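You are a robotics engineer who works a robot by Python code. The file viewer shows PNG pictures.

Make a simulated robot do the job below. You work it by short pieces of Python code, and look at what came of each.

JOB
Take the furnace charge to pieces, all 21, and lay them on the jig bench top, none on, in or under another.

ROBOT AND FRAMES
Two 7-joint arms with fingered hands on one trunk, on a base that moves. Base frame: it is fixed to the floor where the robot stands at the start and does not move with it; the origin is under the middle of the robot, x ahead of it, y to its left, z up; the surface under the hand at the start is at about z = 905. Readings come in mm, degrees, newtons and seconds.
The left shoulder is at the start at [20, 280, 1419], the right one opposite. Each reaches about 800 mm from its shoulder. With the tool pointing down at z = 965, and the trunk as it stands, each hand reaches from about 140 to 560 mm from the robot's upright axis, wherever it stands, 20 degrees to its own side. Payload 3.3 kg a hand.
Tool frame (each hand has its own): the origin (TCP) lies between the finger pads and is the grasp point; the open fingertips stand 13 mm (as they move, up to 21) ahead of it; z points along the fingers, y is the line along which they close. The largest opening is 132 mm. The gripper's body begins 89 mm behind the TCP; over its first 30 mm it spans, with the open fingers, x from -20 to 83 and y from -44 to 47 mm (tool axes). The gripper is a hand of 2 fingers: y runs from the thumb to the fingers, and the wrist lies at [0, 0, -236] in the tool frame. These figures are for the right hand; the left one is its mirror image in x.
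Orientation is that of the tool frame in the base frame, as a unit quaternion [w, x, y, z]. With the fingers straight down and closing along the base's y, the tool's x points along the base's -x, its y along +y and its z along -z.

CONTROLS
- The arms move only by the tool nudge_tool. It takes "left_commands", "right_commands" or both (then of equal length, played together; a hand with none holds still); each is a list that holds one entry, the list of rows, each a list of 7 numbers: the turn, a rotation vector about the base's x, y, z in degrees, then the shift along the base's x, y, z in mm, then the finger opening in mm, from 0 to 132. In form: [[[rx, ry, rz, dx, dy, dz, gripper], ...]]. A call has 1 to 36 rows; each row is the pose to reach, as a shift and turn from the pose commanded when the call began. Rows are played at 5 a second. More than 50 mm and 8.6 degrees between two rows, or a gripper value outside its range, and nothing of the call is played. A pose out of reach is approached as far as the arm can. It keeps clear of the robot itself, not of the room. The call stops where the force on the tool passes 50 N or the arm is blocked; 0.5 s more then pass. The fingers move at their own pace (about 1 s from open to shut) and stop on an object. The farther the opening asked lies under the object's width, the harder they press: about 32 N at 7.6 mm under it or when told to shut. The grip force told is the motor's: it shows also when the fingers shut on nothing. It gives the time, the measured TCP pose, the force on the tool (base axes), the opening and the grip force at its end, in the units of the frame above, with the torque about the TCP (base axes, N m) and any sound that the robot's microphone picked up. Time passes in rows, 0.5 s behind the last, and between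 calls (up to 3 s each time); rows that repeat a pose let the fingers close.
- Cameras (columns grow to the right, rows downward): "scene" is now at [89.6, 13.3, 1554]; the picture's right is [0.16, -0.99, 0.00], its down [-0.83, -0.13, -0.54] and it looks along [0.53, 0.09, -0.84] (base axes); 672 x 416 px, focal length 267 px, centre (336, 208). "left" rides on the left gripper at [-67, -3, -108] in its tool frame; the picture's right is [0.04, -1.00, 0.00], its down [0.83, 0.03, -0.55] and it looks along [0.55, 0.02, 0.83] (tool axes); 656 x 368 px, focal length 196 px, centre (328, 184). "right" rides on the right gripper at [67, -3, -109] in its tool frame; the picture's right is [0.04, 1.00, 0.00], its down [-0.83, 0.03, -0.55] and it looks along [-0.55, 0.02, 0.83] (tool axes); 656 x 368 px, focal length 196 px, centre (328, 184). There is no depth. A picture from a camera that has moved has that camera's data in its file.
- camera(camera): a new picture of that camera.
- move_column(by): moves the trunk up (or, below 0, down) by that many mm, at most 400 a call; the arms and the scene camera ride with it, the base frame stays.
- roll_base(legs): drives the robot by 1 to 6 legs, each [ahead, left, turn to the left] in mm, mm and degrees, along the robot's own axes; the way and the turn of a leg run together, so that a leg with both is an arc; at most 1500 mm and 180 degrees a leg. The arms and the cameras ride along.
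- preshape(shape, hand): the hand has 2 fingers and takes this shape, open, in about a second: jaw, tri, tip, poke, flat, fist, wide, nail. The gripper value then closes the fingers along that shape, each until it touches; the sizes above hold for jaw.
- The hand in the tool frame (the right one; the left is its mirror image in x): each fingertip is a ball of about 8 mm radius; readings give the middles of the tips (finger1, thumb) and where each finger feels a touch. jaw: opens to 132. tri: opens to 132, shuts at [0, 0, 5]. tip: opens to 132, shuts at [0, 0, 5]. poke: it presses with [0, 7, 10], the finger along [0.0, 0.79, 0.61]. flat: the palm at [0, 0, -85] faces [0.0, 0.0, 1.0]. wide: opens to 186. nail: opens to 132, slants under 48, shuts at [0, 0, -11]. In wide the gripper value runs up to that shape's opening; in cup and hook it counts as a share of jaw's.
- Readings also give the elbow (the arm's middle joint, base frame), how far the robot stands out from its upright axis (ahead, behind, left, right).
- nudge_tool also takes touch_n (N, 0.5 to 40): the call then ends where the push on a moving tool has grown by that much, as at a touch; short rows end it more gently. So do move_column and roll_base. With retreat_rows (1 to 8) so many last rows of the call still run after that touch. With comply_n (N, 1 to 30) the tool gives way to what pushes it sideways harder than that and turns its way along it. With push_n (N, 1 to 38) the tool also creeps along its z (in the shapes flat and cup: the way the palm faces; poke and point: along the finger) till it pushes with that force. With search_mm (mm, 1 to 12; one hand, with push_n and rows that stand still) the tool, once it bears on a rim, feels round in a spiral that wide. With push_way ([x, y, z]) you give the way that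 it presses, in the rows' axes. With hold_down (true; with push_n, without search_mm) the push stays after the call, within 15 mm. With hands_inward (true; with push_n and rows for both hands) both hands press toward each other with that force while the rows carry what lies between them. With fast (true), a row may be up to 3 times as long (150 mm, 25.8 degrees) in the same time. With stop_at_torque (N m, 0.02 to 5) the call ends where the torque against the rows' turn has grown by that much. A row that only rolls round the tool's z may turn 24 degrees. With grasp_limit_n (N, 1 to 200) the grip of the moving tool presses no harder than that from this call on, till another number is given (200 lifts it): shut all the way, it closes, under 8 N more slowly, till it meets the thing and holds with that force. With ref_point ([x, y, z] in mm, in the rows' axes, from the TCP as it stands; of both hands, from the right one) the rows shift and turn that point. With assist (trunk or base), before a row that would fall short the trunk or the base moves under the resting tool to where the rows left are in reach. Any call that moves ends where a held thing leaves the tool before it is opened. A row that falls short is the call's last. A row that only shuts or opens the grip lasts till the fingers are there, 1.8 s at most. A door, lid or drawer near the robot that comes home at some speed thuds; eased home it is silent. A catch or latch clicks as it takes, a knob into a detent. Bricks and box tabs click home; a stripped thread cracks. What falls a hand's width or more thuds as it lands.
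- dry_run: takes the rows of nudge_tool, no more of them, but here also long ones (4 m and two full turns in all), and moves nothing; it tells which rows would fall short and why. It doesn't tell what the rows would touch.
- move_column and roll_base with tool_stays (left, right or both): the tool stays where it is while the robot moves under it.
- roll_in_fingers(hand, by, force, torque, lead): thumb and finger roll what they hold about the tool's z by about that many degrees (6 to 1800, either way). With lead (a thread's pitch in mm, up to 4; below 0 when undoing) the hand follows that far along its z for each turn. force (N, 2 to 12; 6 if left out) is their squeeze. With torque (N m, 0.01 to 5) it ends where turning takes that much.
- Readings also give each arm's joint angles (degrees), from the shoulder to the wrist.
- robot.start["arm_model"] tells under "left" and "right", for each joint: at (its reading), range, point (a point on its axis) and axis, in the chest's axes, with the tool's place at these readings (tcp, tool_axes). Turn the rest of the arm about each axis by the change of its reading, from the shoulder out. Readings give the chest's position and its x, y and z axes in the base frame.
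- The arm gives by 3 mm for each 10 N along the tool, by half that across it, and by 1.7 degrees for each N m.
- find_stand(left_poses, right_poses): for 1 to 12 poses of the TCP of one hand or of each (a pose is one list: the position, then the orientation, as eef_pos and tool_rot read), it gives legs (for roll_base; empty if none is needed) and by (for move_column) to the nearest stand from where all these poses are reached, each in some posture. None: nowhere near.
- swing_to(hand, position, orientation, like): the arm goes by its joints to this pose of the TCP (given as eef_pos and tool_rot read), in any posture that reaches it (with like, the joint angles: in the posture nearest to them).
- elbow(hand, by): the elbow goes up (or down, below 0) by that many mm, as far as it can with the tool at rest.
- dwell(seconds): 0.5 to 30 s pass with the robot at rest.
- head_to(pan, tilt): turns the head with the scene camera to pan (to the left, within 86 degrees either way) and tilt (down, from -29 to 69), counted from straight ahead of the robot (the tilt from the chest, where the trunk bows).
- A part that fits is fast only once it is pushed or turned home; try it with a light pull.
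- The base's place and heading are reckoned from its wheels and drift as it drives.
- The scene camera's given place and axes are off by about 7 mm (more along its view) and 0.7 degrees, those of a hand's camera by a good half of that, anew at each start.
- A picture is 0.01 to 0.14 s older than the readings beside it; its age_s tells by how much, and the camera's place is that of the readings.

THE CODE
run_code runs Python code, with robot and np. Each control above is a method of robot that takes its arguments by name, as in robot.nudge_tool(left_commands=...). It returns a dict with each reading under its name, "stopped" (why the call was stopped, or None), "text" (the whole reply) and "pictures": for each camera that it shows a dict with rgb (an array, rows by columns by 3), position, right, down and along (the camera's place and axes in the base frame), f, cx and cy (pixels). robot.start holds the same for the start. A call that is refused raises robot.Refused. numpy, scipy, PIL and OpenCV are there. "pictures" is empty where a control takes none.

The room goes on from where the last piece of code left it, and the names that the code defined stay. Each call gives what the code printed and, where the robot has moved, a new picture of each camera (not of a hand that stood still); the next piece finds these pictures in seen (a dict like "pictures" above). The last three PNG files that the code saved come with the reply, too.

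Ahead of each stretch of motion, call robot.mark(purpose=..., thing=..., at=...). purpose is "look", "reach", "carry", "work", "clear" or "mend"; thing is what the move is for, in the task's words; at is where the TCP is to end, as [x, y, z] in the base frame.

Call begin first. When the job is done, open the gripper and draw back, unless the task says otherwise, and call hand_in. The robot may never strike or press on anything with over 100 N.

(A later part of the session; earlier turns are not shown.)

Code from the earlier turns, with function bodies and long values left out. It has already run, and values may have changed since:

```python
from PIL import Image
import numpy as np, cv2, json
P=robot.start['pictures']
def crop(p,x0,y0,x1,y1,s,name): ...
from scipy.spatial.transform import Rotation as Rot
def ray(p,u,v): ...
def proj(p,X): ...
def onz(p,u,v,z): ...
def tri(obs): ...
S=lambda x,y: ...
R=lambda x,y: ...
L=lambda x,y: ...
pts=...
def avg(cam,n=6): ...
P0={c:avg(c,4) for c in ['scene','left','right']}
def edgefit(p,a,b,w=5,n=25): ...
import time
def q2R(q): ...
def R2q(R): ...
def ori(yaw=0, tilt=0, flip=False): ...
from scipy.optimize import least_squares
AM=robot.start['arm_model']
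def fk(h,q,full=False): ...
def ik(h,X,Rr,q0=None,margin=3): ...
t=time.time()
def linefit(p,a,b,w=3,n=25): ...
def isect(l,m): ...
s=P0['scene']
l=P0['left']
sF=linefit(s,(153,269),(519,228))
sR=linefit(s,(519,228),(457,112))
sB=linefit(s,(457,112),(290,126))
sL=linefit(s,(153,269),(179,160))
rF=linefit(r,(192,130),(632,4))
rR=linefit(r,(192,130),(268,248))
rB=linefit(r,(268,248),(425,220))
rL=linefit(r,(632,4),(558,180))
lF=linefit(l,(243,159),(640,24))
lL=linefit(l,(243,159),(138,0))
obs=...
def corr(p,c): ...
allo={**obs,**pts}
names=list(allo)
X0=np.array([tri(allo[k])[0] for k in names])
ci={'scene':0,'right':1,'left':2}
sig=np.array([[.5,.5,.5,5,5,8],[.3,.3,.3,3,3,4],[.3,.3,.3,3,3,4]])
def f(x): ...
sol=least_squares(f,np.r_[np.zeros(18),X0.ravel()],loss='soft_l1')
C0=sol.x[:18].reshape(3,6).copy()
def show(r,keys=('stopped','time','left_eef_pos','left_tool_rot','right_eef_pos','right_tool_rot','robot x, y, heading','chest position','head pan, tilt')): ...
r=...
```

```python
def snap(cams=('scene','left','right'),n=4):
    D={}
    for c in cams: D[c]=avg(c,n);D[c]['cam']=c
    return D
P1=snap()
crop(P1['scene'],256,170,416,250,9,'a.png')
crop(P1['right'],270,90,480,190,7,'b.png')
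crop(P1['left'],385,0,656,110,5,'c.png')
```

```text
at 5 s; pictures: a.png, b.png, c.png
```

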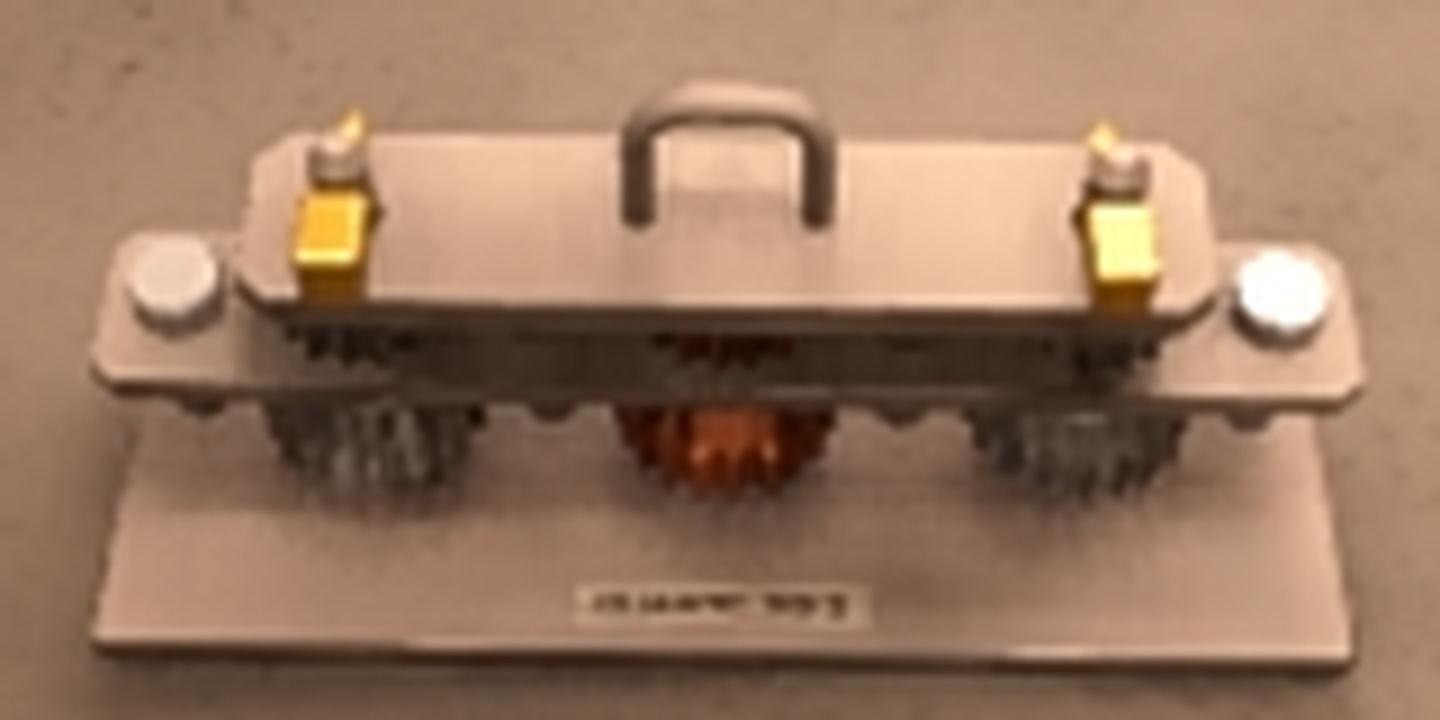

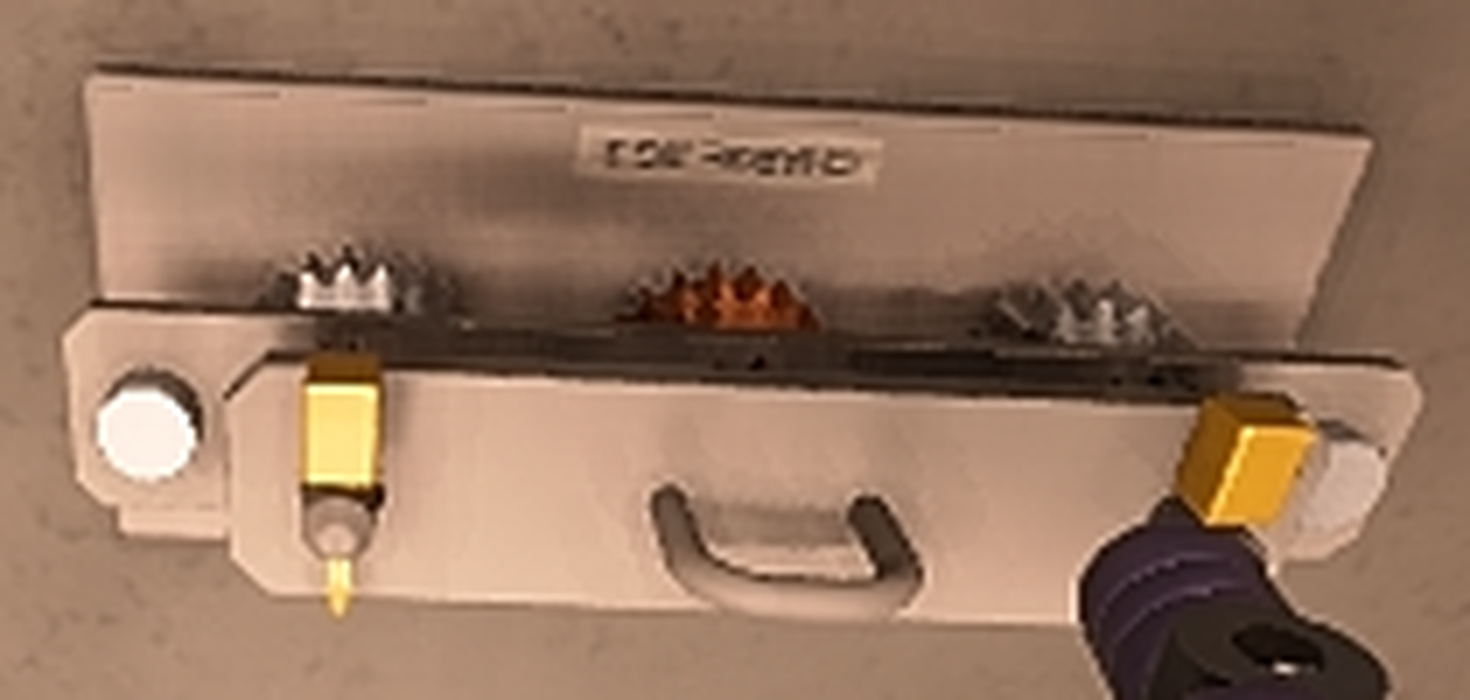

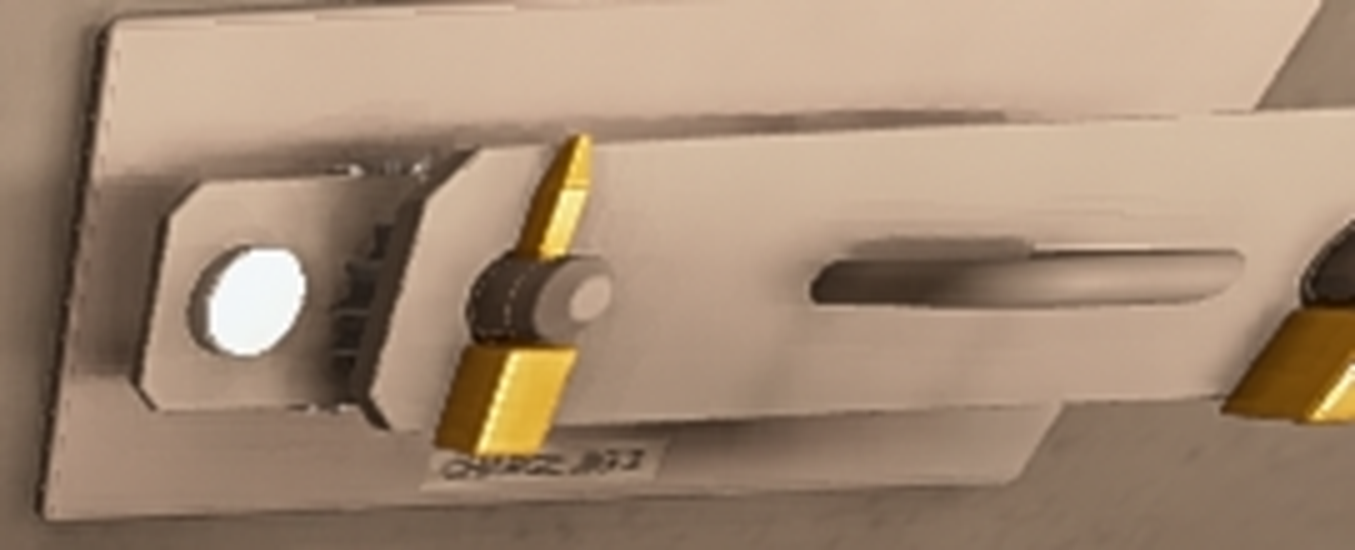

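```python
S1=lambda x,y:(P1['scene'],256+x/9,170+y/9)
R1=lambda x,y:(P1['right'],270+x/7,90+y/7)
L1=lambda x,y:(P1['left'],385+x/5,y/5)
new={'knobL':[S1(173,277),L1(256,301)],'knobR':[S1(1282,292),R1(146,433)],
'postL':[S1(338,150),L1(590,297)],'postR':[S1(1122,160),R1(339,533)],
'pinLhead':[S1(332,229),R1(1258,476),L1(527,401)],'pinRhead':[S1(1125,242),R1(341,435)],
'pLa':[S1(294,265),R1(1314,429),L1(475,456)],'pLb':[S1(358,265),R1(1247,424),L1(542,455)],'pLc':[S1(368,194),R1(1205,523),L1(578,346)],'pLd':[S1(307,194),R1(1268,527),L1(513,347)],
'pRa':[S1(1098,280),R1(378,385)],'pRb':[S1(1162,280),R1(306,383)],'pRc':[S1(1152,205),R1(303,485)],'pRd':[S1(1090,205),R1(377,487)],
'pinLtip':[S1(355,113),L1(583,135)],'pinRtip':[S1(1100,123),R1(339,615)],
'baseFL':[S1(92,637),R1(1372,143),L1(48,518)],'baseFR':[S1(1355,655),R1(84,79),L1(1012,481)],'baseBL':[L1(112,20)],'baseBR':[R1(120,535)],
'hfootL':[S1(638,217),R1(866,508),L1(832,283)],'hfootR':[S1(817,219),R1(668,497)],'handle':[S1(728,100),R1(797,598)],
'topFL':[S1(272,300),L1(392,431)],'topFR':[S1(1180,311),R1(268,364)],'topBL':[S1(295,134),L1(478,150)],'topBR':[S1(1168,146),R1(268,594)],
'midFL':[S1(112,380),R1(1398,368),L1(163,407)],'midFR':[S1(1340,398),R1(92,311)],'midBL':[S1(135,235),L1(203,183)]}
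s,r,l=P1['scene'],P1['right'],P1['left']
sF=linefit(s,(90,279),(584,288));sR=linefit(s,(584,288),(497,137));sB=linefit(s,(497,137),(225,133));sL=linefit(s,(90,279),(175,140))
rF=linefit(r,(36,21),(650,54));rR=linefit(r,(36,21),(160,233));rB=linefit(r,(240,253),(425,257));rL=linefit(r,(650,108),(525,260))
lF=linefit(l,(204,156),(650,140));lL=linefit(l,(204,156),(141,0))
new['FL']=[(s,*isect(sF,sL)),(l,*isect(lF,lL))];new['FR']=[(s,*isect(sF,sR)),(r,*isect(rF,rR))];new['BR']=[(s,*isect(sB,sR)),(r,*isect(rB,rR))];new['BL']=[(s,*isect(sB,sL)),(r,*isect(rB,rL))]
old={k:list(v) for k,v in allo.items()};old['baseBL']=[L(85,132)];del old['handle']
names=sorted(set(new)|set(old))
X0=np.array([tri(new.get(k,[])+old.get(k,[]))[0] if k!='baseBR' else onz(*new[k][0],920) for k in names])
def f(x,verbose=False):
    C=x[:18].reshape(3,6);od=x[18:21];X=x[21:].reshape(-1,3);res=[(C/sig).ravel(),od/[3,3,.4]]
    Ro=Rot.from_euler('z',od[2],degrees=True)
    for k,Xk in zip(names,X):
        for p,u,v in new.get(k,[]):
            res.append((proj(corr(p,C[ci[p['cam']]]),Xk)-[u,v])/0.4)
            if verbose and abs(res[-1]).max()>2:print(k,p['cam'],res[-1]*.4)
        for p,u,v in old.get(k,[]): res.append((proj(corr(p,C[ci[p['cam']]]),Ro.apply(Xk)+[od[0],od[1],0])-[u,v])/0.6)
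        if k in obs: res.append([(Xk[2]-905)/3])
        if k=='baseBR': res.append([(Xk[2]-X[names.index('baseFR')][2])/.5])
    return np.concatenate(res)
sol=least_squares(f,np.r_[C0.ravel(),0,0,0,X0.ravel()],loss='soft_l1')
f(sol.x,True)
CC=sol.x[:18].reshape(3,6).copy();print(CC.round(2),sol.x[18:21])
XP=dict(zip(names,sol.x[21:].reshape(-1,3)))
O=(XP['postL']+XP['postR'])/2;O[2]=0;d=XP['baseFL']-XP['baseFR'];YAW=np.degrees(np.arctan2(-d[0],d[1]));print(O,YAW)
RB=Rot.from_euler('z',YAW,degrees=True)
toB=lambda X:RB.inv().apply(np.array(X,float)-O)
toW=lambda U:RB.apply(np.array(U,float))+O
for k in names:print(k,toB(XP[k]).round(1))
```

```text
BL right [-1.17669526  0.14464314]
handle scene [0.48068134 0.86917626]
[[-0.86 -0.3  -0.56  4.53  3.99 -2.67]
 [ 0.77 -0.32 -0.11  2.41  1.92 -2.07]
 [ 0.29  0.03 -0.01  1.71 -1.05  0.47]] [0.38756759 0.27022729 0.22596252]
[505.91141844  72.50561403   0.        ] 16.802298176349716
BL [333.4 483.2 908.7]
BR [ 338.3 -485.1  904.7]
FL [-143.9  489.6  903.2]
FR [-144.3 -488.5  904.5]
baseBL [ 59.6 150.1 918.3]
baseBR [  59.4 -149.   917.5]
baseFL [-57.5 148.5 918. ]
baseFR [ -57.5 -149.   917.5]
handle [ 3.0000e+00 -7.0000e-01  1.0366e+03]
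hfootL [6.000e-01 2.000e+01 1.004e+03]
hfootR [  -1.2  -20.2 1005.8]
knobL [9.000e-01 1.279e+02 9.816e+02]
knobR [ 2.000e-01 -1.276e+02  9.820e+02]
midBL [ 23.6 141.2 971.3]
midFL [-21.5 139.5 969.2]
midFR [ -22.  -139.6  970.9]
pLa [ -27.2   91.4 1018.7]
pLb [ -27.6   78.1 1019.8]
pLc [  -7.5   78.6 1018.7]
pLd [  -7.2   91.2 1018.2]
pRa [ -26.5  -78.5 1016.4]
pRb [ -26.4  -91.6 1016.7]
pRc [  -6.9  -91.8 1018.6]
pRd [  -7.5  -78.  1019.1]
pinLhead [ -17.3   84.8 1018.7]
pinLtip [  26.7   85.5 1008.6]
pinRhead [ -17.6  -84.9 1019. ]
pinRtip [  27.   -84.9 1008.6]
postL [1.0000e+00 8.4600e+01 1.0246e+03]
postR [-1.0000e+00 -8.4600e+01  1.0261e+03]
topBL [  25.6  100.7 1002.4]
topBR [  26.1 -100.4 1002.8]
topFL [ -24.2  100.  1001.7]
topFR [ -24.6  -99.2 1003.9]
at 5 s; pictures: none, as the robot has not moved
```

```python
from scipy.spatial.transform import Slerp
ST={}
def upd(r):
    for h in('left','right'):
        if h+'_eef_pos' in r:
            ST.setdefault(h,{}).update(p=np.array(r[h+'_eef_pos'],float),R=q2R(r[h+'_tool_rot']),w=r[h+'_grip_width'],q=r[h+'_joint angles'])
    ST['last']=r;return r
upd(robot.camera(camera='scene'))
print(ST.keys())
GR={'left':132,'right':132}
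def OR(h,tilt=0,az=0,spin=0):
    # bench frame; az: heading of the lean; spin: turn about the tool axis, ccw seen from above; camera on the near side at spin 0
    return RB*ori(az,tilt)*Rot.from_euler('z',-spin+(180 if h=='left' else 0),degrees=True)
def tipTCP(tipB,Rw,ahead=5):  # TCP (bench frame) that puts the middle between the tips at tipB
    return np.array(tipB,float)-RB.inv().apply(Rw.apply([0,0,ahead]))
def axB(Rw): return RB.inv().apply(Rw.apply([0,0,1]))
def W(p=None,R=None,g=None,step=35,n=None,rnd=0): return dict(p=p,R=R,g=g,step=step,n=n,rnd=rnd)
def plan(wps):
    hs=list(wps);N=len(wps[hs[0]]);cur={h:[ST[h]['p'].copy(),ST[h]['R'],GR[h]] for h in hs};out={h:[] for h in hs};corners=[]
    for i in range(N):
        n=1;tg={}
        for h in hs:
            w=wps[h][i];p0,R0,g0=cur[h]
            tg[h]=[p0 if w['p'] is None else toW(w['p']),R0 if w['R'] is None else w['R'],g0 if w['g'] is None else w['g']]
            a=np.degrees((tg[h][1]*R0.inv()).magnitude())
            n=max(n,int(np.ceil(np.linalg.norm(tg[h][0]-p0)/w['step']-1e-6)),int(np.ceil(a/8.2)),w['n'] or 1)
        for h in hs:
            p0,R0,g0=cur[h];p1,R1,g1=tg[h];rv=(R1*R0.inv()).as_rotvec()
            for k in range(1,n+1):
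                s=k/n;out[h].append([p0+(p1-p0)*s,Rot.from_rotvec(rv*s)*R0,g0+(g1-g0)*s])
            cur[h]=tg[h]
            if wps[h][i]['rnd']:corners.append((h,len(out[h])-1))
    for h,i in corners:
        if 0<i<len(out[h])-1: out[h][i][0]=.25*out[h][i-1][0]+.5*out[h][i][0]+.25*out[h][i+1][0]
    return {h+'_commands':[[np.r_[np.degrees((R*ST[h]['R'].inv()).as_rotvec()),p-ST[h]['p'],g].round(2).tolist() for p,R,g in out[h]]] for h in hs}
def status(r,hs=('left','right')):
    print('t',r['time'],'stopped:',r['stopped'])
    for h in hs:
        print(' ',h,'B',toB(r[h+'_eef_pos']).round(1),'ax',axB(q2R(r[h+'_tool_rot'])).round(3),'F',RB.inv().apply(r[h+'_wrist_force']).round(1),'T',RB.inv().apply(r[h+'_ft_torque']).round(2),'w',r[h+'_grip_width'],'gf',r[h+'_finger_force'],'tips',r[h+'_fingertips'],'q',np.round(r[h+'_joint angles']).tolist())
    known=('time','left_','right_','trunk travel','robot x','stands out','chest ','head pan')
    for ln in r['text'].split('\n'):
        if not ln.startswith(known) or 'touch' in ln or 'mean' in ln: print('  >',ln)
def go(dry=False,quiet=False,**kw):
    wps={h:kw.pop(h) for h in('left','right') if h in kw}
    c=plan(wps);n=len(next(iter(c.values()))[0])
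    if dry:
        r=robot.dry_run(**c);print(n,'rows;',r['text']);return r
    r=upd(robot.nudge_tool(**c,**kw))
    for h in wps: GR[h]=c[h+'_commands'][0][-1][6]
    if not quiet: print(n,'rows',end='; ');status(r,list(wps))
    return r
if 'left' not in ST: upd(robot.dry_run(right_commands=[[[0,0,0,0,0,0,132]]]))
print(ST.keys(), ST['last']['text'])
```

```text
dict_keys(['last'])
dict_keys(['last']) every row is in reach
right fingertips at the last pose, as now bent (base frame): [[454.0, 55.0, 1137.0], [498.0, -87.0, 1137.0]]
at 5 s; pictures: scene
```

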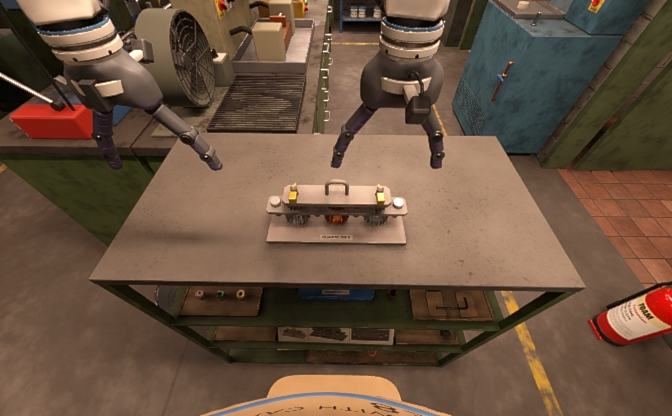

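```python
ST['left']=dict(p=np.array([377.8,299.4,1138.9]),R=q2R([-0.001,-0.148,0.989,0.0]),w=132,q=[132.9,26.7,-115.0,94.4,-83.8,36.4,-118.6])
ST['right']=dict(p=np.array([478.1,-14.1,1142.3]),R=q2R([-0.001,-0.147,0.989,-0.001]),w=132,q=[128.4,-3.2,-108.3,72.0,-83.8,41.7,71.3])
print(toB(ST['left']['p']),toB(ST['right']['p']))
RL,RR=OR('left',20),OR('right',20)
gL=tipTCP([-19,85,1013],RL);gR=tipTCP([-19,-85,1013],RR)
pL=gL-axB(RL)*42;pR=gR-axB(RR)*42
wl=[W((toB(ST['left']['p'])+pL)/2+[0,0,5],OR('left',10,spin=-90),80),W(pL,RL,40)]
wr=[W((toB(ST['right']['p'])+pR)/2,OR('right',10),80),W(pR,RR,40)]
go(dry=True,left=wl,right=wr)
go(dry=True,left=wl+[W(gL),W(gL+[-45,0,0]),W([-110,185,1000]),W([-110,185,920])],right=wr+[W(gR),W(gR+[-45,0,0]),W([-110,-185,1000]),W([-110,-185,920])])
```

```text
[ -57.05366889  254.24098172 1138.9       ] [ -51.65919246  -74.86878663 1142.3       ]
24 rows; every row is in reach
left fingertips at the last pose, as now bent (base frame): [[469.0, 73.0, 1052.0], [426.0, 215.0, 1052.0]]
right fingertips at the last pose, as now bent (base frame): [[475.0, 50.0, 1052.0], [518.0, -91.0, 1052.0]]
35 rows; every row is in reach
left fingertips at the last pose, as now bent (base frame): [[369.0, 147.0, 915.0], [325.0, 290.0, 915.0]]
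right fingertips at the last pose, as now bent (base frame): [[432.0, -67.0, 915.0], [475.0, -209.0, 915.0]]
at 5 s; pictures: scene
```

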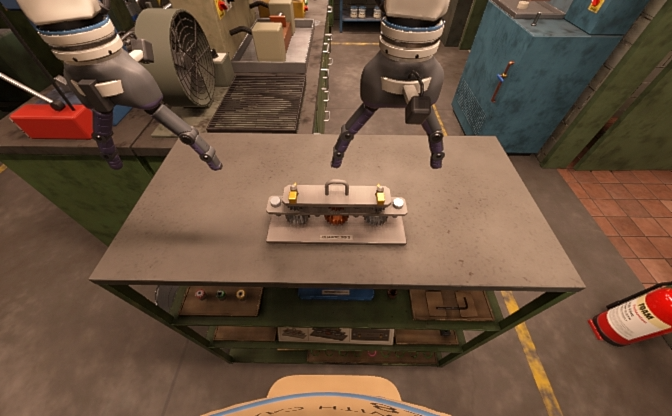

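```python
def mark(p,t,U): robot.mark(purpose=p,thing=t,at=toW(U).round().tolist())
mark('reach','cotters of the furnace charge',gR)
r=go(left=wl,right=wr)
P2=snap()
def big(p,name,s=2,box=None,marks=None,flip=False):
    x0,y0,x1,y1=box or (0,0,p['rgb'].shape[1],p['rgb'].shape[0])
    im=cv2.resize(p['rgb'][y0:y1,x0:x1],None,fx=s,fy=s,interpolation=cv2.INTER_CUBIC)
    for U in (marks if marks is not None else []):
        u,v=proj(corr(p,CC[ci[p['cam']]]),toW(U));cv2.circle(im,(int((u-x0)*s),int((v-y0)*s)),2,(0,255,255),-1)
    Image.fromarray(im).save(name)
mk=[toB(XP[k]) for k in names]
big(P2['right'],'a.png',4,(200,40,540,260),mk);big(P2['left'],'b.png',4,(120,40,460,260),mk)
```

```text
24 rows; t 11.4 stopped: None
  left B [ -36.7   84.5 1056.2] ax [ 0.341  0.002 -0.94 ] F [ 1.2 -0.8  0.8] T [0.01 0.03 0.03] w 39.9 gf 0.1 tips [[0.3, 27.7, 4.9], [1.0, -29.5, 5.1]] q [122.0, 4.0, -109.0, 105.0, -70.0, 6.0, 100.0]
  right B [ -36.5  -86.8 1056.2] ax [ 0.338 -0.002 -0.941] F [-0.2  0.2  0. ] T [-0.03 -0.03  0.03] w 38.9 gf 0.1 tips [[-0.8, 28.2, 5.1], [-0.8, -27.9, 5.1]] q [125.0, 4.0, -113.0, 106.0, -65.0, 8.0, 101.0]
  > left joints allow a turn about the tool's z of: [280.0, -70.0]
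  > right joints allow a turn about the tool's z of: [70.0, -280.0]
at 11 s; pictures: scene, right, left, a.png, b.png
```

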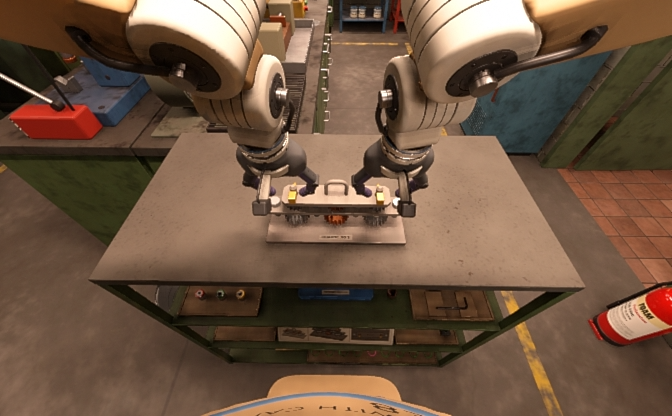

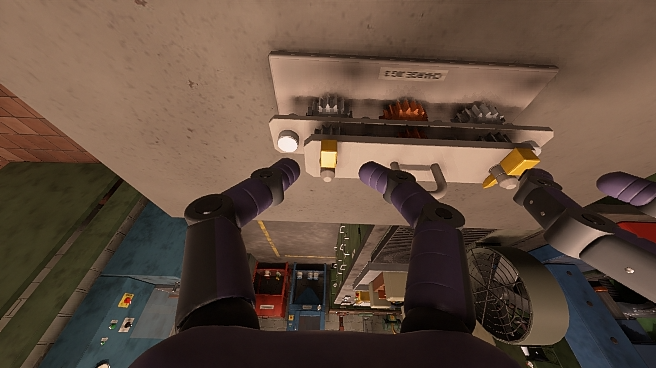

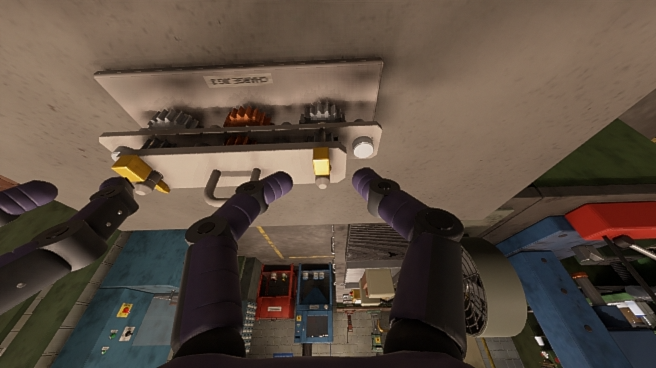

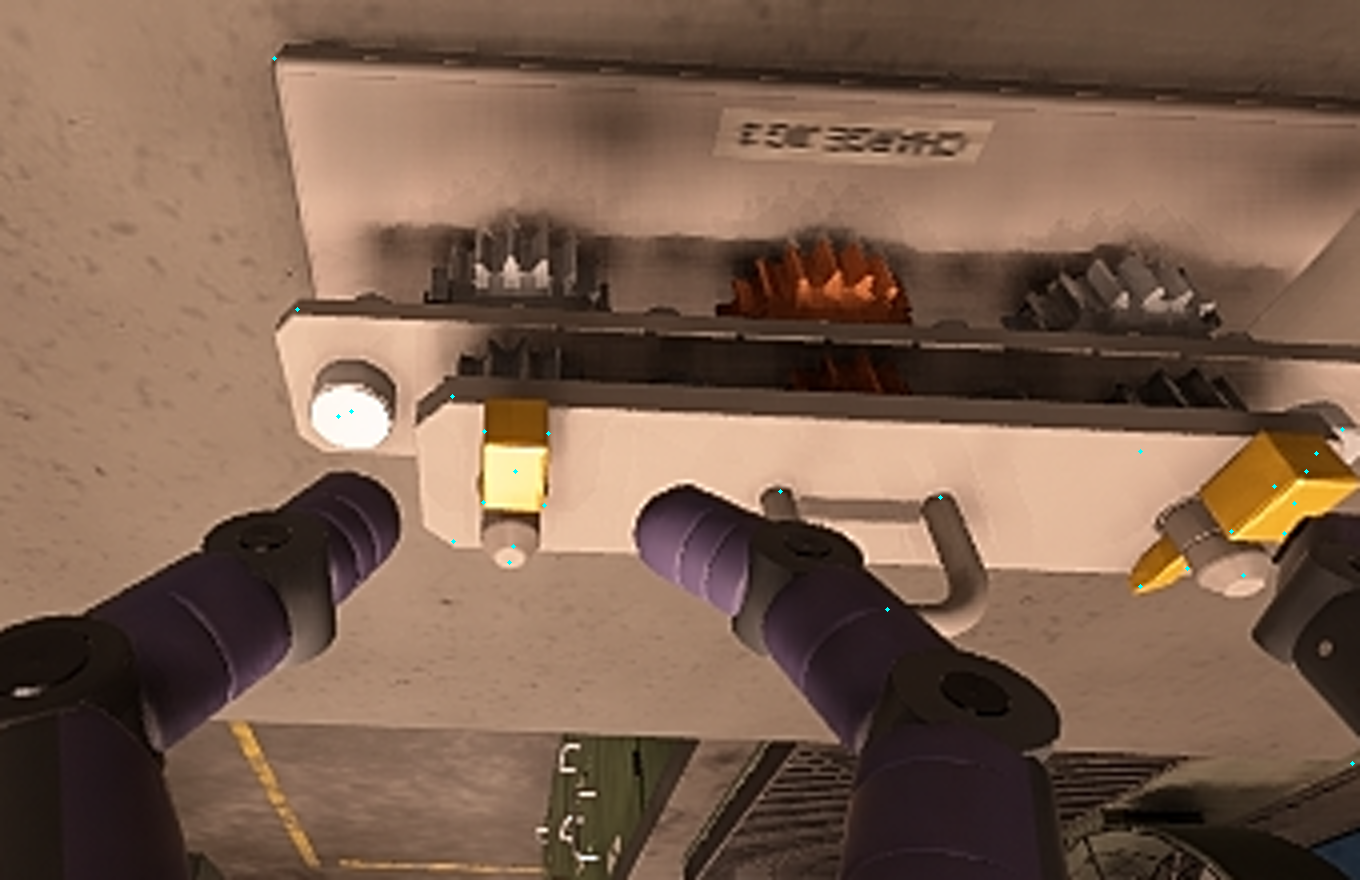

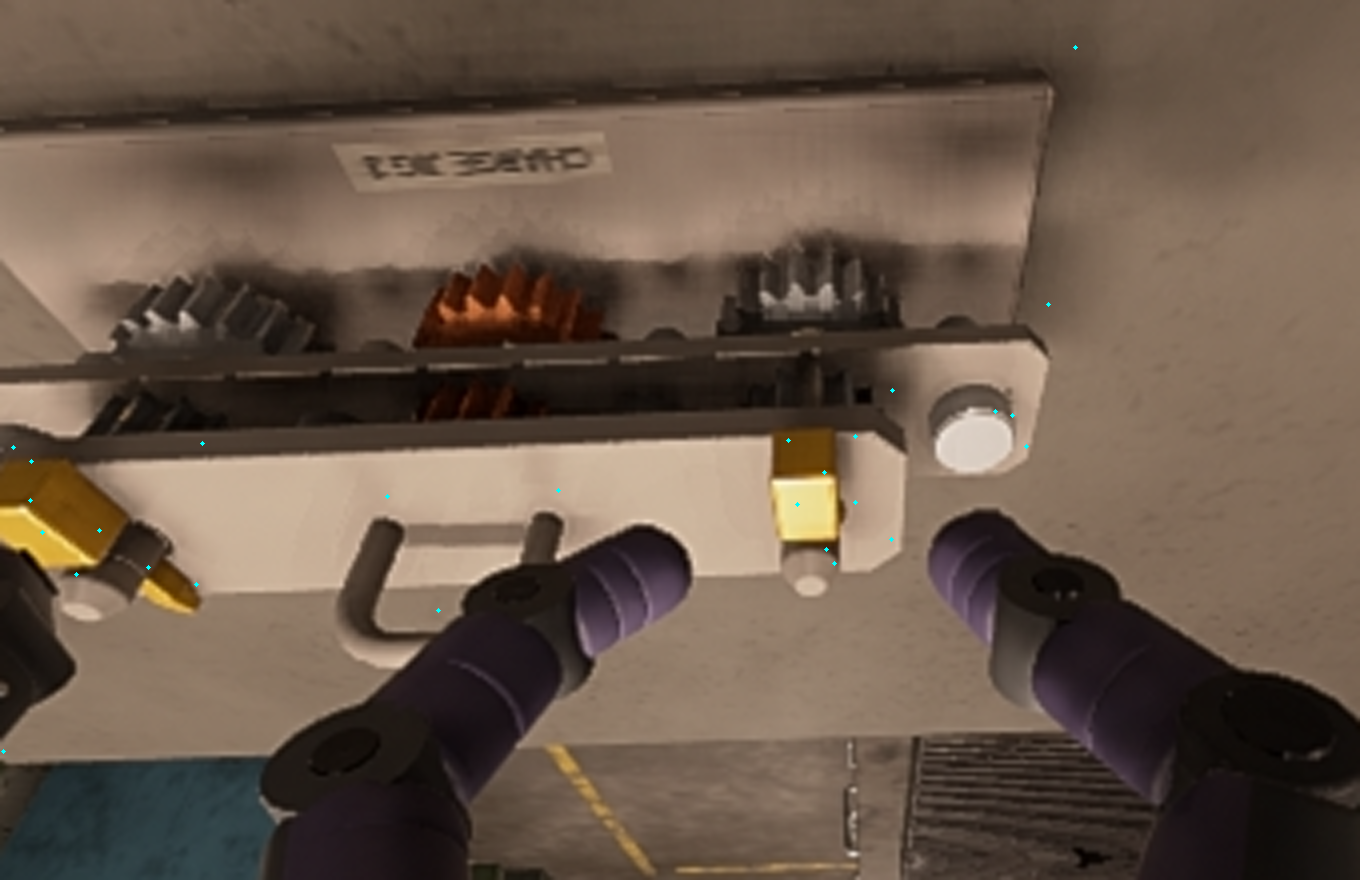

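```python
R2=lambda x,y:(P2['right'],200+x/4,40+y/4)
L2=lambda x,y:(P2['left'],120+x/4,40+y/4)
add={'baseFR':[R2(276,59),(P2['left'],93,74)],'midFR':[R2(297,312)],'knobR':[R2(351,413)],'topFR':[R2(450,403)],'topBR':[R2(462,548)],'pRb':[R2(484,433)],'pRa':[R2(548,435),L2(28,503)],'pRd':[R2(545,511),L2(88,567)],'pRc':[R2(482,509)],
'postR':[R2(509,558),L2(82,611)],'hfootR':[R2(778,497),L2(387,530)],'hfootL':[R2(938,502),L2(545,523)],'pinLtip':[R2(1133,592)],'postL':[R2(1243,583),L2(810,585)],'pLb':[R2(1290,478),L2(773,485)],'pLc':[R2(1237,542),L2(778,542)],
'baseFL':[(P2['right'],558,68),L2(1052,84)],'midFL':[L2(1026,338)],'knobL':[L2(973,443)],'topFL':[L2(877,430)],'topBL':[L2(870,570)],'pLa':[L2(837,482)],'pLd':[L2(838,540)],'pinRtip':[L2(199,607)]}
for k,v in add.items(): new[k]=new[k]+v
tw=lambda h,t:ST[h]['p']+ST[h]['R'].apply(t)
known=[(R2(353,519),tw('right',[-.8,-27.9,5.1])),(R2(683,531),tw('right',[-.8,28.2,5.1])),(L2(645,572),tw('left',[.3,27.7,4.9])),(L2(976,557),tw('left',[1,-29.5,5.1]))]
for o,X in known: print((proj(o[0],X)-o[1:]).round(1),(proj(corr(o[0],CC[ci[o[0]['cam']]]),X)-o[1:]).round(1))
sig=np.array([[.6,.6,.6,6,6,9],[.5,.5,.5,4,4,5],[.5,.5,.5,4,4,5]])
f0=f
def f1(x,verbose=False):
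    C=x[:18].reshape(3,6)
    e=[(proj(corr(o[0],C[ci[o[0]['cam']]]),X)-o[1:])/0.7 for o,X in known]
    if verbose:print(np.round(e,1)*.7)
    return np.concatenate([f0(x,verbose)]+e)
sol=least_squares(f1,sol.x,loss='soft_l1')
f1(sol.x,True)
CC=sol.x[:18].reshape(3,6).copy();print(CC.round(2),sol.x[18:21])
XP=dict(zip(names,sol.x[21:].reshape(-1,3)))
for k in names:print(k,toB(XP[k]).round(1))
```

```text
[-1.1  3.5] [-2.8  3.4]
[-0.8  3.4] [-3.8  3.4]
[ 4.9 -8.7] [ 2.1 -6.1]
[ 7.6 -7. ] [ 5.1 -4.5]
[[-0.28  0.07]
 [-1.89 -0.35]
 [-0.14 -0.98]
 [ 0.21  0.28]]
BL right [-1.53335663  0.10861279]
baseFL right [0.08275334 1.08529896]
baseFR left [-0.00907423  1.29076542]
handle scene [0.50606393 1.12726925]
hfootR right [0.17501484 1.11868179]
pLb right [-0.32348105  1.04156438]
pLb right [ 1.87297429 -0.05961333]
pLc right [-1.62894227 -1.18065082]
pinLtip right [ 0.50373882 -0.85409403]
postR right [-0.24879063  1.25148141]
postR right [ 0.54367897 -1.03849202]
topBR right [-1.47410439 -0.02038945]
topFL scene [-0.82904387  0.18350528]
[[-0.91 -0.   -0.25  3.48 -0.28 -2.55]
 [ 0.68 -0.52  0.19  1.33  4.24 -2.92]
 [ 0.1  -0.24  0.37  4.81 -4.67 -3.57]] [ 0.21442487 -1.48763023  0.26123824]
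BL [338.2 477.6 911.7]
BR [ 340.6 -491.7  905. ]
FL [-137.7  487.7  905.8]
FR [-144.8 -490.3  905.9]
baseBL [ 62.6 147.1 921.2]
baseBR [  60.8 -151.1  920.1]
baseFL [-54.5 146.8 919.8]
baseFR [ -56.6 -150.   920.1]
handle [   5.1   -2.6 1039.1]
hfootL [   2.9   18.1 1007.1]
hfootR [   2.4  -21.7 1007.9]
knobL [  4.2 125.5 984.5]
knobR [   1.9 -129.4  984.1]
midBL [ 26.8 138.6 974.5]
midFL [-18.1 137.5 971.9]
midFR [ -20.6 -141.1  973.5]
pLa [ -23.8   89.9 1022.1]
pLb [ -23.8   76.4 1022.5]
pLc [  -4.8   76.7 1022.7]
pLd [  -4.    89.5 1021.5]
pRa [ -25.6  -80.  1020.5]
pRb [ -24.6  -93.2 1018.8]
pRc [  -6.4  -93.3 1023.4]
pRd [  -7.7  -79.5 1024.4]
pinLhead [ -14.2   82.8 1021.5]
pinLtip [  29.8   83.1 1011.4]
pinRhead [ -16.2  -86.4 1022.1]
pinRtip [  29.3  -87.1 1009.8]
postL [   4.    83.  1028.5]
postR [   2.1  -86.6 1029.2]
topBL [  28.6   98.1 1005.8]
topBR [  25.3 -101.  1009. ]
topFL [ -20.9   98.8 1005.3]
topFR [ -23.9 -100.8 1008.7]
at 11 s; pictures: none, as the robot has not moved
```

```python
# shift the bench frame onto the refined model
O=toW([2.8,-1.8,0]);O[2]=0
gL=tipTCP([-18.5,84.3,1016.5],RL);gR=tipTCP([-20,-84.8,1016.5],RR)
mark('reach','cotters of the furnace charge',gR)
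r=go(left=[W(gL,RL,32,step=12),W(n=1),W(g=0),W(n=2)],right=[W(gR,RR,32,step=12),W(n=1),W(g=0),W(n=2)])
def hv(cams=('right','left'),s=4,box=(208,70,448,250),marks=None,n=3):
    D=snap(cams,n);ims=[]
    for c in cams:
        big(D[c],'t.png',s,box,marks);ims.append(np.array(Image.open('t.png'))[::-1,::-1])
    import os;os.remove('t.png')
    Image.fromarray(np.hstack(ims[::-1])).save('a.png');return D
D=hv()
```

```text
8 rows; t 15.1 stopped: None
  left B [ -20.7   85.7 1021.3] ax [ 0.341  0.002 -0.94 ] F [ 0.4 -0.2 -0.4] T [ 0.01 -0.    0.  ] w 11.1 gf 31.7 tips [[0.0, 11.9, 5.0], [-0.1, -10.8, 2.8]] q [116.0, 3.0, -112.0, 99.0, -68.0, 2.0, 96.0]
  right B [ -22.3  -85.4 1020.8] ax [ 0.345  0.007 -0.938] F [-0.1 -0.6  0.2] T [0.03 0.02 0.  ] w 11.0 gf 32.2 tips [[-0.2, 12.6, 3.2], [-0.5, -11.5, 3.5]] q [120.0, 3.0, -116.0, 103.0, -63.0, 3.0, 98.0]
  > left_mean force: [0.26, -0.03, 0.19]
  > left_touch: [[-0.1, 8.2, 3.4], [-0.2, -6.5, 3.0]]
  > right_mean force: [0.03, -0.12, -0.01]
  > right_touch: [[-0.1, 8.1, 3.7], [0.1, -6.5, 4.5]]
  > left joints allow a turn about the tool's z of: [240.0, -80.0]
  > right joints allow a turn about the tool's z of: [80.0, -280.0]
at 15 s; pictures: scene, right, left, a.png
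```

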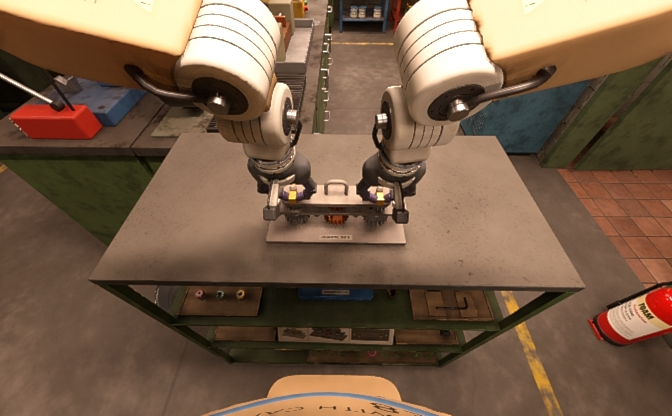

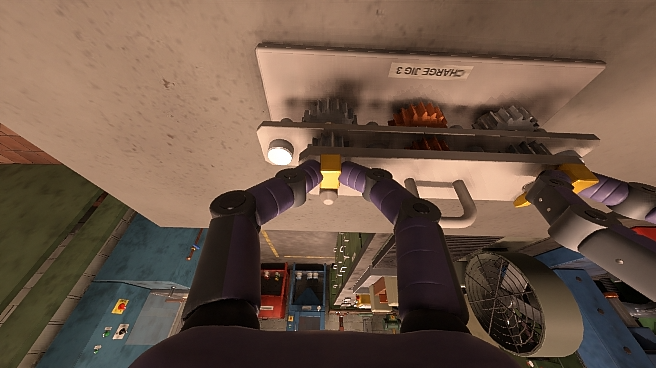

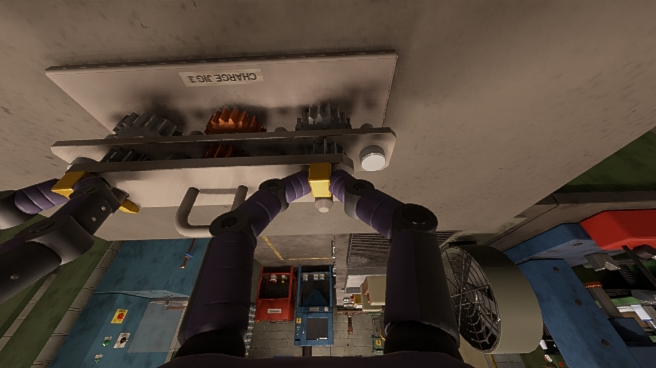

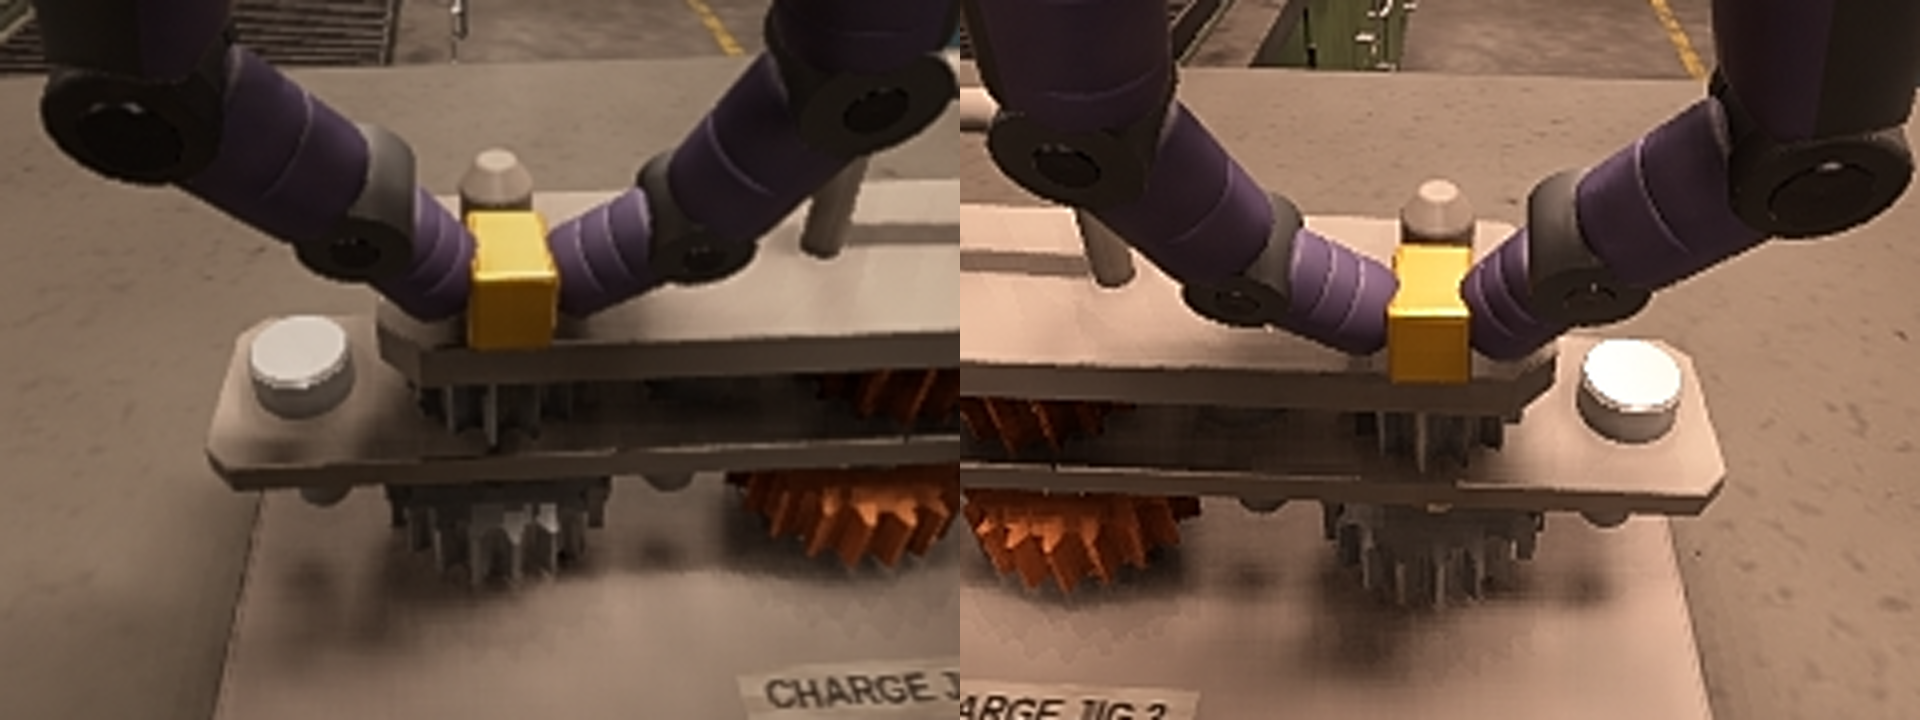

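```python
B=lambda h:toB(ST[h]['p'])
mark('work','cotters of the furnace charge',B('right')+[-46,0,0])
r=go(left=[W(B('left')+[-46,0,0.5],step=8)],right=[W(B('right')+[-46,0,0.5],step=8)],touch_n=25)
D=hv()
```

```text
6 rows; t 17.3 stopped: None
  left B [ -66.6   84.5 1022.1] ax [ 0.341 -0.    -0.94 ] F [ 0.3  0.  -0.2] T [0.05 0.   0.01] w 11.1 gf 31.7 tips [[0.0, 11.9, 5.0], [-0.1, -10.8, 2.8]] q [119.0, 3.0, -109.0, 112.0, -69.0, 0.0, 107.0]
  right B [ -69.5  -84.1 1023.3] ax [ 0.345  0.007 -0.938] F [-0.5  0.  -1.1] T [0.03 0.01 0.01] w 11.0 gf 32.0 tips [[-0.2, 12.6, 3.2], [-0.5, -11.5, 3.5]] q [122.0, 3.0, -113.0, 114.0, -64.0, 1.0, 110.0]
  > left_touch: [[0.5, 7.8, 3.7], [0.3, -5.9, 3.2]]
  > right_touch: [[0.4, 8.0, 3.4], [0.8, -6.6, 3.2]]
  > left joints allow a turn about the tool's z of: [290.0, -70.0]
  > right joints allow a turn about the tool's z of: [60.0, -290.0]
at 17 s; pictures: scene, right, left, a.png
```

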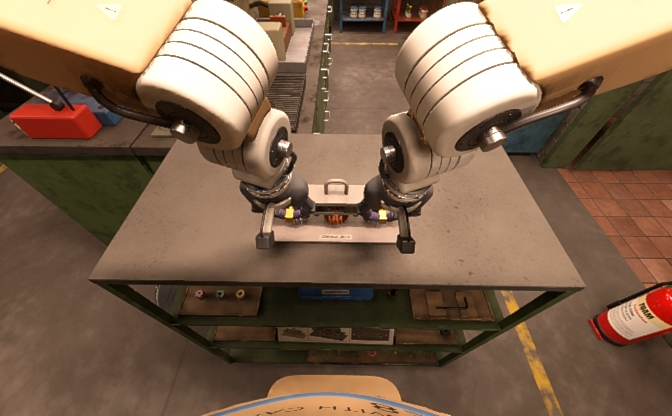

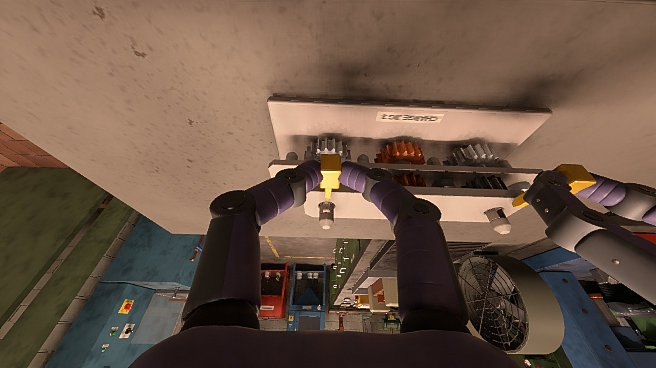

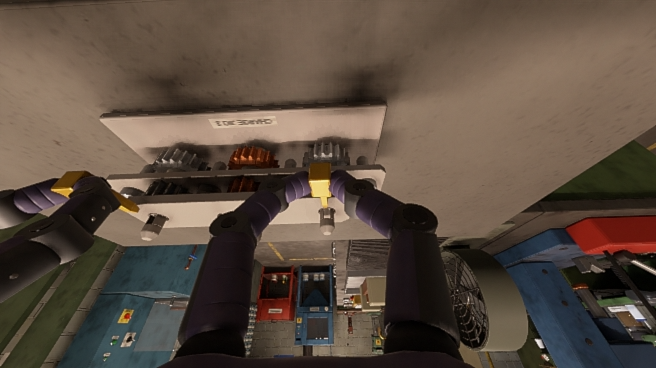

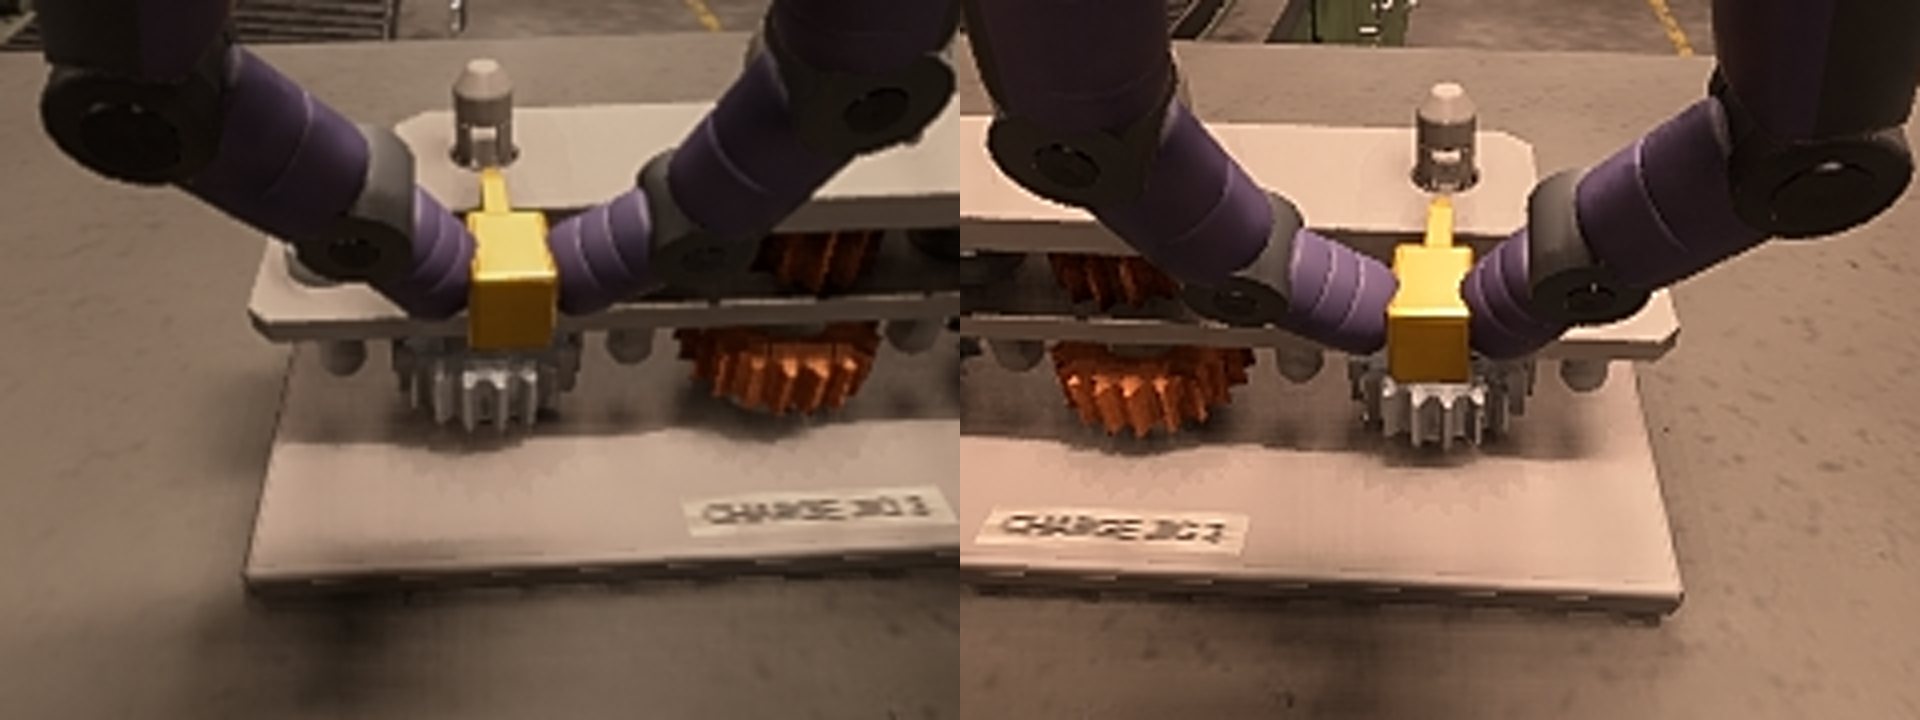

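```python
mark('carry','cotters of the furnace charge',[-114,-195,919])
r=go(left=[W([-90,120,1020],rnd=1),W([-114,190,965],rnd=1),W([-114,195,927],step=22)],right=[W([-92,-120,1020],rnd=1),W([-114,-190,965],rnd=1),W([-114,-195,927],step=22)])
r=go(left=[W([-114,195,913],step=4)],right=[W([-114,-195,913],step=4)],touch_n=2.5)
D=hv()
```

```text
7 rows; t 19.2 stopped: None
  left B [-114.8  194.3  926.4] ax [ 0.341 -0.    -0.94 ] F [-0.1 -0.5 -0.1] T [-0.01  0.01  0.02] w 11.1 gf 31.8 tips [[0.0, 11.9, 5.0], [-0.1, -10.8, 2.8]] q [106.0, 19.0, -121.0, 132.0, -67.0, -25.0, 109.0]
  right B [-115.3 -195.9  925.3] ax [ 0.345  0.007 -0.938] F [ 0.7 -1.2 -0.1] T [ 0.02  0.04 -0.03] w 11.0 gf 31.8 tips [[-0.2, 12.6, 3.2], [-0.5, -11.5, 3.5]] q [109.0, 18.0, -127.0, 133.0, -62.0, -26.0, 109.0]
  > left_touch: [[0.2, 8.0, 3.1], [-0.6, -6.7, 4.0]]
  > right_touch: [[0.5, 8.3, 4.2], [0.6, -6.2, 2.8]]
  > left joints allow a turn about the tool's z of: [280.0, -60.0]
  > right joints allow a turn about the tool's z of: [60.0, -280.0]
4 rows; t 20.4 stopped: stopped in row 3 (right hand): the force on the tool changed by as much as was asked; the commanded pose now lies on the row's line, as far along as the tool got
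  left B [-113.9  196.1  921.8] ax [ 0.341 -0.    -0.94 ] F [-0.4 -0.6 -0.6] T [0.   0.01 0.  ] w 11.1 gf 31.6 tips [[0.0, 11.9, 5.0], [-0.1, -10.8, 2.8]] q [105.0, 19.0, -122.0, 132.0, -67.0, -26.0, 108.0]
  right B [-112.8 -195.7  920.7] ax [ 0.345  0.007 -0.938] F [0.6 0.  1.7] T [ 0.02 -0.02  0.01] w 11.2 gf 32.3 tips [[-0.2, 12.6, 3.2], [-0.5, -11.5, 3.5]] q [108.0, 18.0, -127.0, 132.0, -61.0, -27.0, 108.0]
  > left_touch: [[-0.1, 8.4, 3.8], [-0.1, -5.3, 2.4]]
  > right_touch: [[0.1, 8.3, 4.3], [0.2, -5.3, 2.7]]
  > left joints allow a turn about the tool's z of: [280.0, -60.0]
  > right joints allow a turn about the tool's z of: [60.0, -280.0]
  > stopped in row 3 (right hand): the force on the tool changed by as much as was asked; the commanded pose now lies on the row's line, as far along as the tool got
at 20 s; pictures: scene, right, left, a.png
```

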